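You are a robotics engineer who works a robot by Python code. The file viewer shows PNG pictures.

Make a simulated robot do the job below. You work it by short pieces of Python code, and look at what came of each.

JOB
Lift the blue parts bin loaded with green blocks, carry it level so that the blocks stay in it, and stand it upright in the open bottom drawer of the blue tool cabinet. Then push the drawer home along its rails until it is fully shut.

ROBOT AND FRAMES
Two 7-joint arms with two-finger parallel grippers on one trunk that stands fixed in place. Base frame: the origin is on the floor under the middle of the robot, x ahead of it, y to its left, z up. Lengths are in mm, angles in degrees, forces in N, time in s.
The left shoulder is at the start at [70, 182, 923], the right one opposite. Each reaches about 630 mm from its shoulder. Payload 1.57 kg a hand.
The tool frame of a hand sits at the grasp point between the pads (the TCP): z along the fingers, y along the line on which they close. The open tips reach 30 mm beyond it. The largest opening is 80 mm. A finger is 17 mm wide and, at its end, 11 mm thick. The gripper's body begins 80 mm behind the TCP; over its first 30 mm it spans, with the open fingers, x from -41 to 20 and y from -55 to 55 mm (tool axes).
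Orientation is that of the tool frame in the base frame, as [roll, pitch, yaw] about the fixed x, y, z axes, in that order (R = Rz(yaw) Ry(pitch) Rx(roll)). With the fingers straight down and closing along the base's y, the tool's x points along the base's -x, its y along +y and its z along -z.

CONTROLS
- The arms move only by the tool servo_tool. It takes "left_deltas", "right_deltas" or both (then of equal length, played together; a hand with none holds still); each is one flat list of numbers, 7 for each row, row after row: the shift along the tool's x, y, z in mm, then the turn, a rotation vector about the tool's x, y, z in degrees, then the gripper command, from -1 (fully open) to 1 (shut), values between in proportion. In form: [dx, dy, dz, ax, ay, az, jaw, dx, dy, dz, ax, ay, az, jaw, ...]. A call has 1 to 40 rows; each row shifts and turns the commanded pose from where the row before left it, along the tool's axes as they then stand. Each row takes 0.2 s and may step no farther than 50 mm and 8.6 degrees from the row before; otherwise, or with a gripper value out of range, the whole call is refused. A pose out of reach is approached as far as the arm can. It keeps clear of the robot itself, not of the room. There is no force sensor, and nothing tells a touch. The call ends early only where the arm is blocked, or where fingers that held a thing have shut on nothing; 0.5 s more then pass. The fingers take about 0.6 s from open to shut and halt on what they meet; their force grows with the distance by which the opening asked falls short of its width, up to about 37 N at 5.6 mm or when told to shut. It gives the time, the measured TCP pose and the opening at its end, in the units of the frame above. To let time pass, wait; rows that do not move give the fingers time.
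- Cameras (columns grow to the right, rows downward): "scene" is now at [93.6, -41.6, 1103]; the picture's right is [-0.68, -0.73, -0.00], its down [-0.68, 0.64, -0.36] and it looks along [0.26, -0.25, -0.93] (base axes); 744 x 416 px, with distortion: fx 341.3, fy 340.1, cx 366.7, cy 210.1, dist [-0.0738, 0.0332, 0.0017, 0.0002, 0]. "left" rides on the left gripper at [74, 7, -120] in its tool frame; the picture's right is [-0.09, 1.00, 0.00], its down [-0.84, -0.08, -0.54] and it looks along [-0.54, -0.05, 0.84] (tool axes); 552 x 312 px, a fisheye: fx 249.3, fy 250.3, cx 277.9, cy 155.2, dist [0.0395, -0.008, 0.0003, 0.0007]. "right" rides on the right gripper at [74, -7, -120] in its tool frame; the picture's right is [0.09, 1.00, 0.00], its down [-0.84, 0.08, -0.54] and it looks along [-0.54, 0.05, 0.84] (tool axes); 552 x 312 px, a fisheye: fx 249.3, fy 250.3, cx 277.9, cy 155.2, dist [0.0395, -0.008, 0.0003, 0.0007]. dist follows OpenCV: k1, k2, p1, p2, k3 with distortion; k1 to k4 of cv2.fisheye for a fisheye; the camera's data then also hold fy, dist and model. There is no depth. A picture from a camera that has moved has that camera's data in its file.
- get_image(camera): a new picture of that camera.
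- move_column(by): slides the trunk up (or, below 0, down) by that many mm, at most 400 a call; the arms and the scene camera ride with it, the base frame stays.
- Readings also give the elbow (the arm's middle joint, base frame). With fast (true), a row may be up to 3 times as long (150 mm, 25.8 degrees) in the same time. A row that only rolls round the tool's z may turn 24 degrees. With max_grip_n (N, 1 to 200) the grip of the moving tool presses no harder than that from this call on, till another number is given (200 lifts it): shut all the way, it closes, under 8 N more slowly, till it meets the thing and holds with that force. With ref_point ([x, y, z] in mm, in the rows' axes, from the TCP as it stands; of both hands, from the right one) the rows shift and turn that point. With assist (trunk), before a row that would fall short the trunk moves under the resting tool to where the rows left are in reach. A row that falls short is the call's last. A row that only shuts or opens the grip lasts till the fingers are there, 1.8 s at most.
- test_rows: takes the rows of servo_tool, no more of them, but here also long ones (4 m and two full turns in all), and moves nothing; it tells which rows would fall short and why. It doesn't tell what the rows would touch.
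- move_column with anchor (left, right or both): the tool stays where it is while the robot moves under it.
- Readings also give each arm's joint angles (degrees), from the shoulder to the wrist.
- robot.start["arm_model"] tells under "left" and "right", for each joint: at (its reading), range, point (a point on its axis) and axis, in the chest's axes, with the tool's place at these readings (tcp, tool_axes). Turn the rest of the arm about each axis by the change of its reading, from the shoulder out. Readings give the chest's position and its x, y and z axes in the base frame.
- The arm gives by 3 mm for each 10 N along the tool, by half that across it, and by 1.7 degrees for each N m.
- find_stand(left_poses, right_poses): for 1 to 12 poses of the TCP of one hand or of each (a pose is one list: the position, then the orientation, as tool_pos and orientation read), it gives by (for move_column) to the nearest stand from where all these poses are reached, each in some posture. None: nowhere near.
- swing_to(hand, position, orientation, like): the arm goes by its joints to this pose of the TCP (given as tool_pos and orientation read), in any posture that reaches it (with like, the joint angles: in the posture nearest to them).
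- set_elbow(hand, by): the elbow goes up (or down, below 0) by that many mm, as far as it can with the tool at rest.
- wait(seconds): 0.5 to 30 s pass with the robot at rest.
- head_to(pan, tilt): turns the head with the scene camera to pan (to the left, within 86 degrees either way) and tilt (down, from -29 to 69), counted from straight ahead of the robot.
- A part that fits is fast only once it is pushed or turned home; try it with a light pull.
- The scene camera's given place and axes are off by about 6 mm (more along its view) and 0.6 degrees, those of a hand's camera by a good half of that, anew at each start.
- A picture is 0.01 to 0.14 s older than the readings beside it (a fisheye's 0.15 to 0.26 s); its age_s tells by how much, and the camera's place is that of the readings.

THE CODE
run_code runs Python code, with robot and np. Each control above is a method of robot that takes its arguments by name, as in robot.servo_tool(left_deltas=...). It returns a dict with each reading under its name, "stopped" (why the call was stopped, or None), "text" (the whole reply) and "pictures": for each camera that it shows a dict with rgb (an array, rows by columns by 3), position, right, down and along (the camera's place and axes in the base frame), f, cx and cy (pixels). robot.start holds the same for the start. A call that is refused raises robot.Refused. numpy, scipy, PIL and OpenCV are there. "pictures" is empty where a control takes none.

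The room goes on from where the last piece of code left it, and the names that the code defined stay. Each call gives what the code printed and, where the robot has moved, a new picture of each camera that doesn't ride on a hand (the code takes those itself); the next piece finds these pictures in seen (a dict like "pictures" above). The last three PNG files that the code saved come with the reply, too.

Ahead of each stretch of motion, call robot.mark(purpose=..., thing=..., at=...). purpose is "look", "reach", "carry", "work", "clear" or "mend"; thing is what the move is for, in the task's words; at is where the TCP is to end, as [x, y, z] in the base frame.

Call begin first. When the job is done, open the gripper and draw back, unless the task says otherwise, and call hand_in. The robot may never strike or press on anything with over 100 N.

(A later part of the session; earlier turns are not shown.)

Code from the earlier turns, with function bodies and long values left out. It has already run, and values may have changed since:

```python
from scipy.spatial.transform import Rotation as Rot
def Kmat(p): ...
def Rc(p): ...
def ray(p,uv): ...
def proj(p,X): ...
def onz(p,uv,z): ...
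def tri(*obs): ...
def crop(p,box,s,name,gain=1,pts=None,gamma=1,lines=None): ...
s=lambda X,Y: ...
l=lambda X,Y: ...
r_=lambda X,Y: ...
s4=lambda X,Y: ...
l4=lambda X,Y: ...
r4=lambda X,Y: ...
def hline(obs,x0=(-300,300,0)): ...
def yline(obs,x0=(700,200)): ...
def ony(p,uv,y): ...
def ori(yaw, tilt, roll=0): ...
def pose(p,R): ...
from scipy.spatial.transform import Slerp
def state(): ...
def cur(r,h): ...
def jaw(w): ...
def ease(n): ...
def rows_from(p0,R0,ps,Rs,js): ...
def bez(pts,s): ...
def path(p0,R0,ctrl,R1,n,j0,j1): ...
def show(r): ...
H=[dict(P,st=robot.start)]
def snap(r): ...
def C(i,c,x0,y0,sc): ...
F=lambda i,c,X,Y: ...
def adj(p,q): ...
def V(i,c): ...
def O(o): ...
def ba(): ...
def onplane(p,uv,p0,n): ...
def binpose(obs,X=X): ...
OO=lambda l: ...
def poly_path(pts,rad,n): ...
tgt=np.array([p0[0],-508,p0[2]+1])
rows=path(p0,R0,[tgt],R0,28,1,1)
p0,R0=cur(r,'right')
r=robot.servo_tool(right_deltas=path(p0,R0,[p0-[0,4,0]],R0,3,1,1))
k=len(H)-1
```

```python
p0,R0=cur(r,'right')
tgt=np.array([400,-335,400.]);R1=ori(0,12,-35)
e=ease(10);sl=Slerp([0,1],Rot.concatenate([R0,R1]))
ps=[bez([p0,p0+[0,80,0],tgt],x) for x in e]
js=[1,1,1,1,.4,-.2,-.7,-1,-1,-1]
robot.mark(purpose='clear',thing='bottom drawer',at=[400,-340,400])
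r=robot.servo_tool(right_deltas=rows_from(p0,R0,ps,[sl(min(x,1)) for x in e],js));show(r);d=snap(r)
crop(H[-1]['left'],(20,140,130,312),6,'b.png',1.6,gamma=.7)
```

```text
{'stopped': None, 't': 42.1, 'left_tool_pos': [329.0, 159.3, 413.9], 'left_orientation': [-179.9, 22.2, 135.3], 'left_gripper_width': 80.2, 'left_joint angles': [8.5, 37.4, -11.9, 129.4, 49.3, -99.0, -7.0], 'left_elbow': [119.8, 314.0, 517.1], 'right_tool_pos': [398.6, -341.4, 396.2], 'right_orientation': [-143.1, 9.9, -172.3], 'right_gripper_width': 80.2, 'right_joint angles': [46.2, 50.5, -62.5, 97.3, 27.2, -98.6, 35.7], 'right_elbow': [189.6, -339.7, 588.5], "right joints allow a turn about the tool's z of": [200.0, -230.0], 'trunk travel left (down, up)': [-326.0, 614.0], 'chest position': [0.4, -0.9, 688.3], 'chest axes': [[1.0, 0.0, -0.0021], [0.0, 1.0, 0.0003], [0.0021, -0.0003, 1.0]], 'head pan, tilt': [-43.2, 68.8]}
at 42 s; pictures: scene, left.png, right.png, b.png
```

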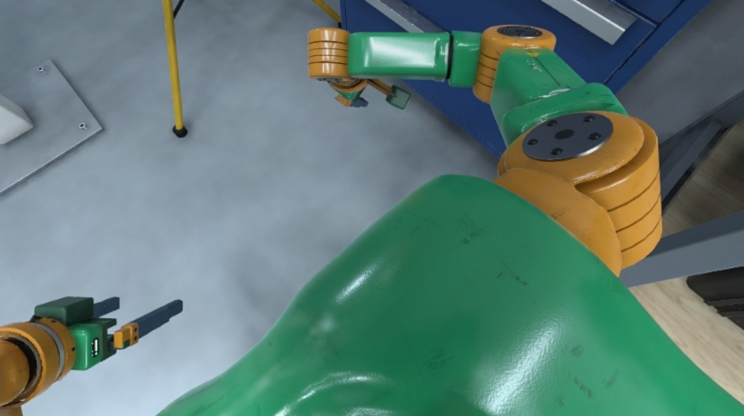

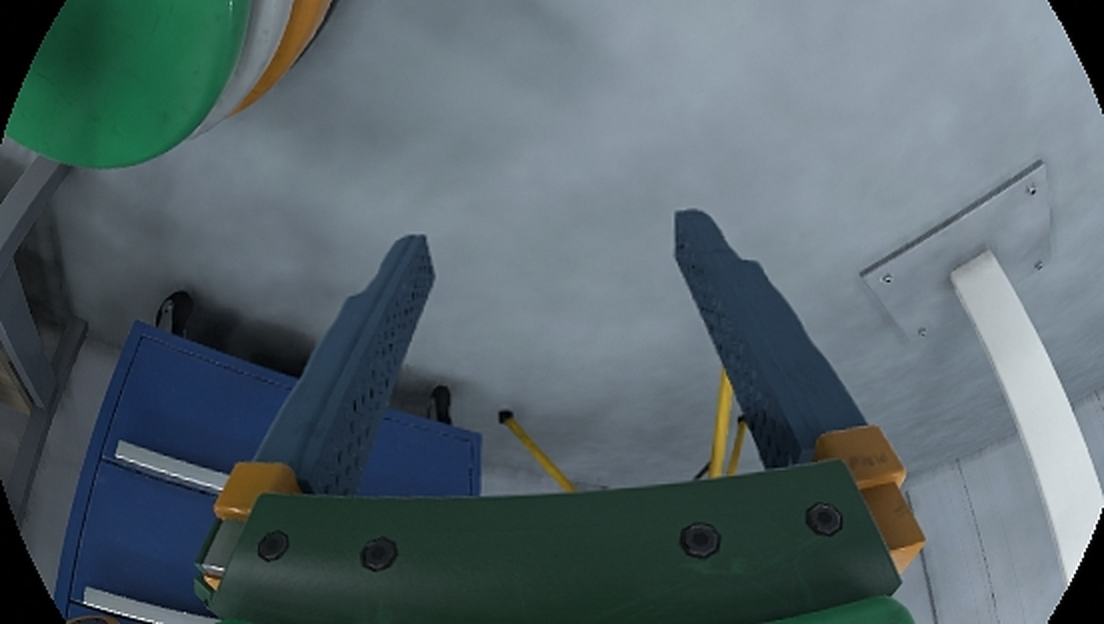

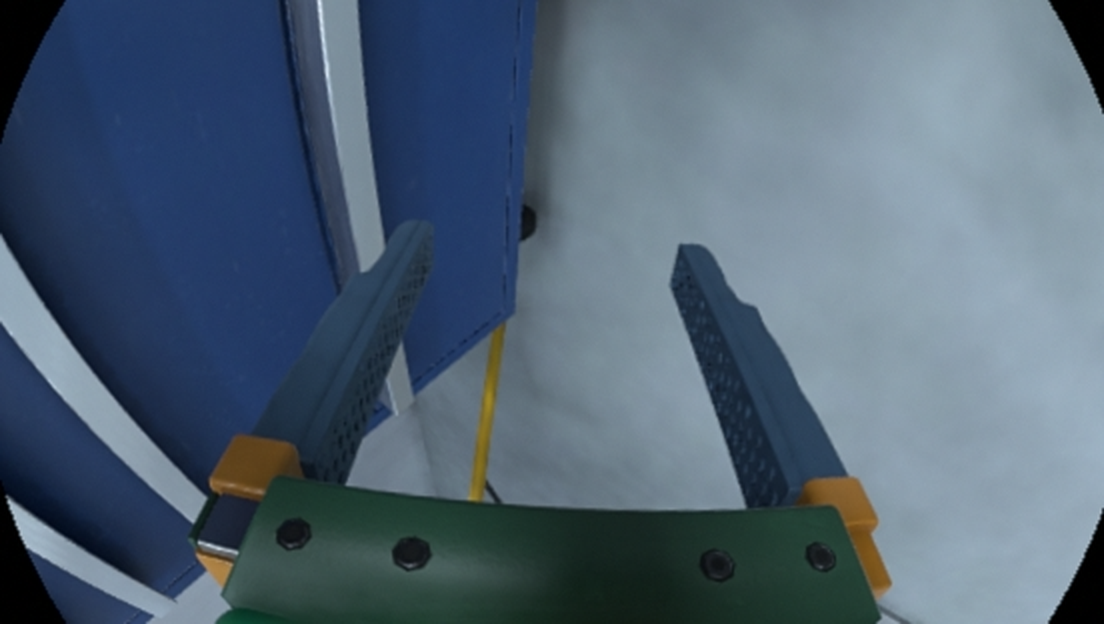

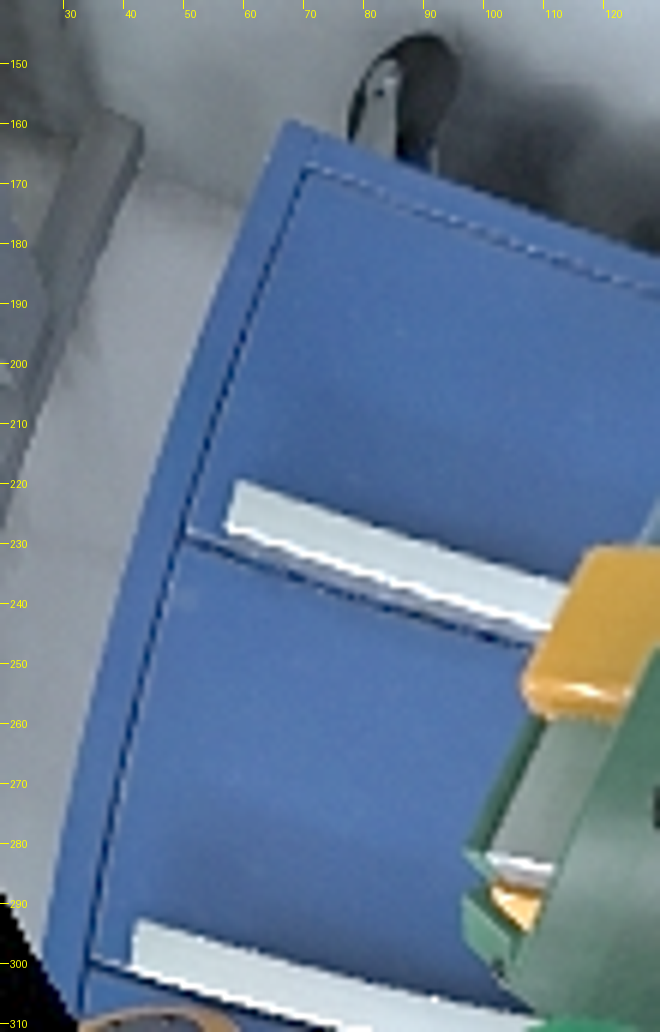

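Request:
hand_in()

```text
Handed in.
```

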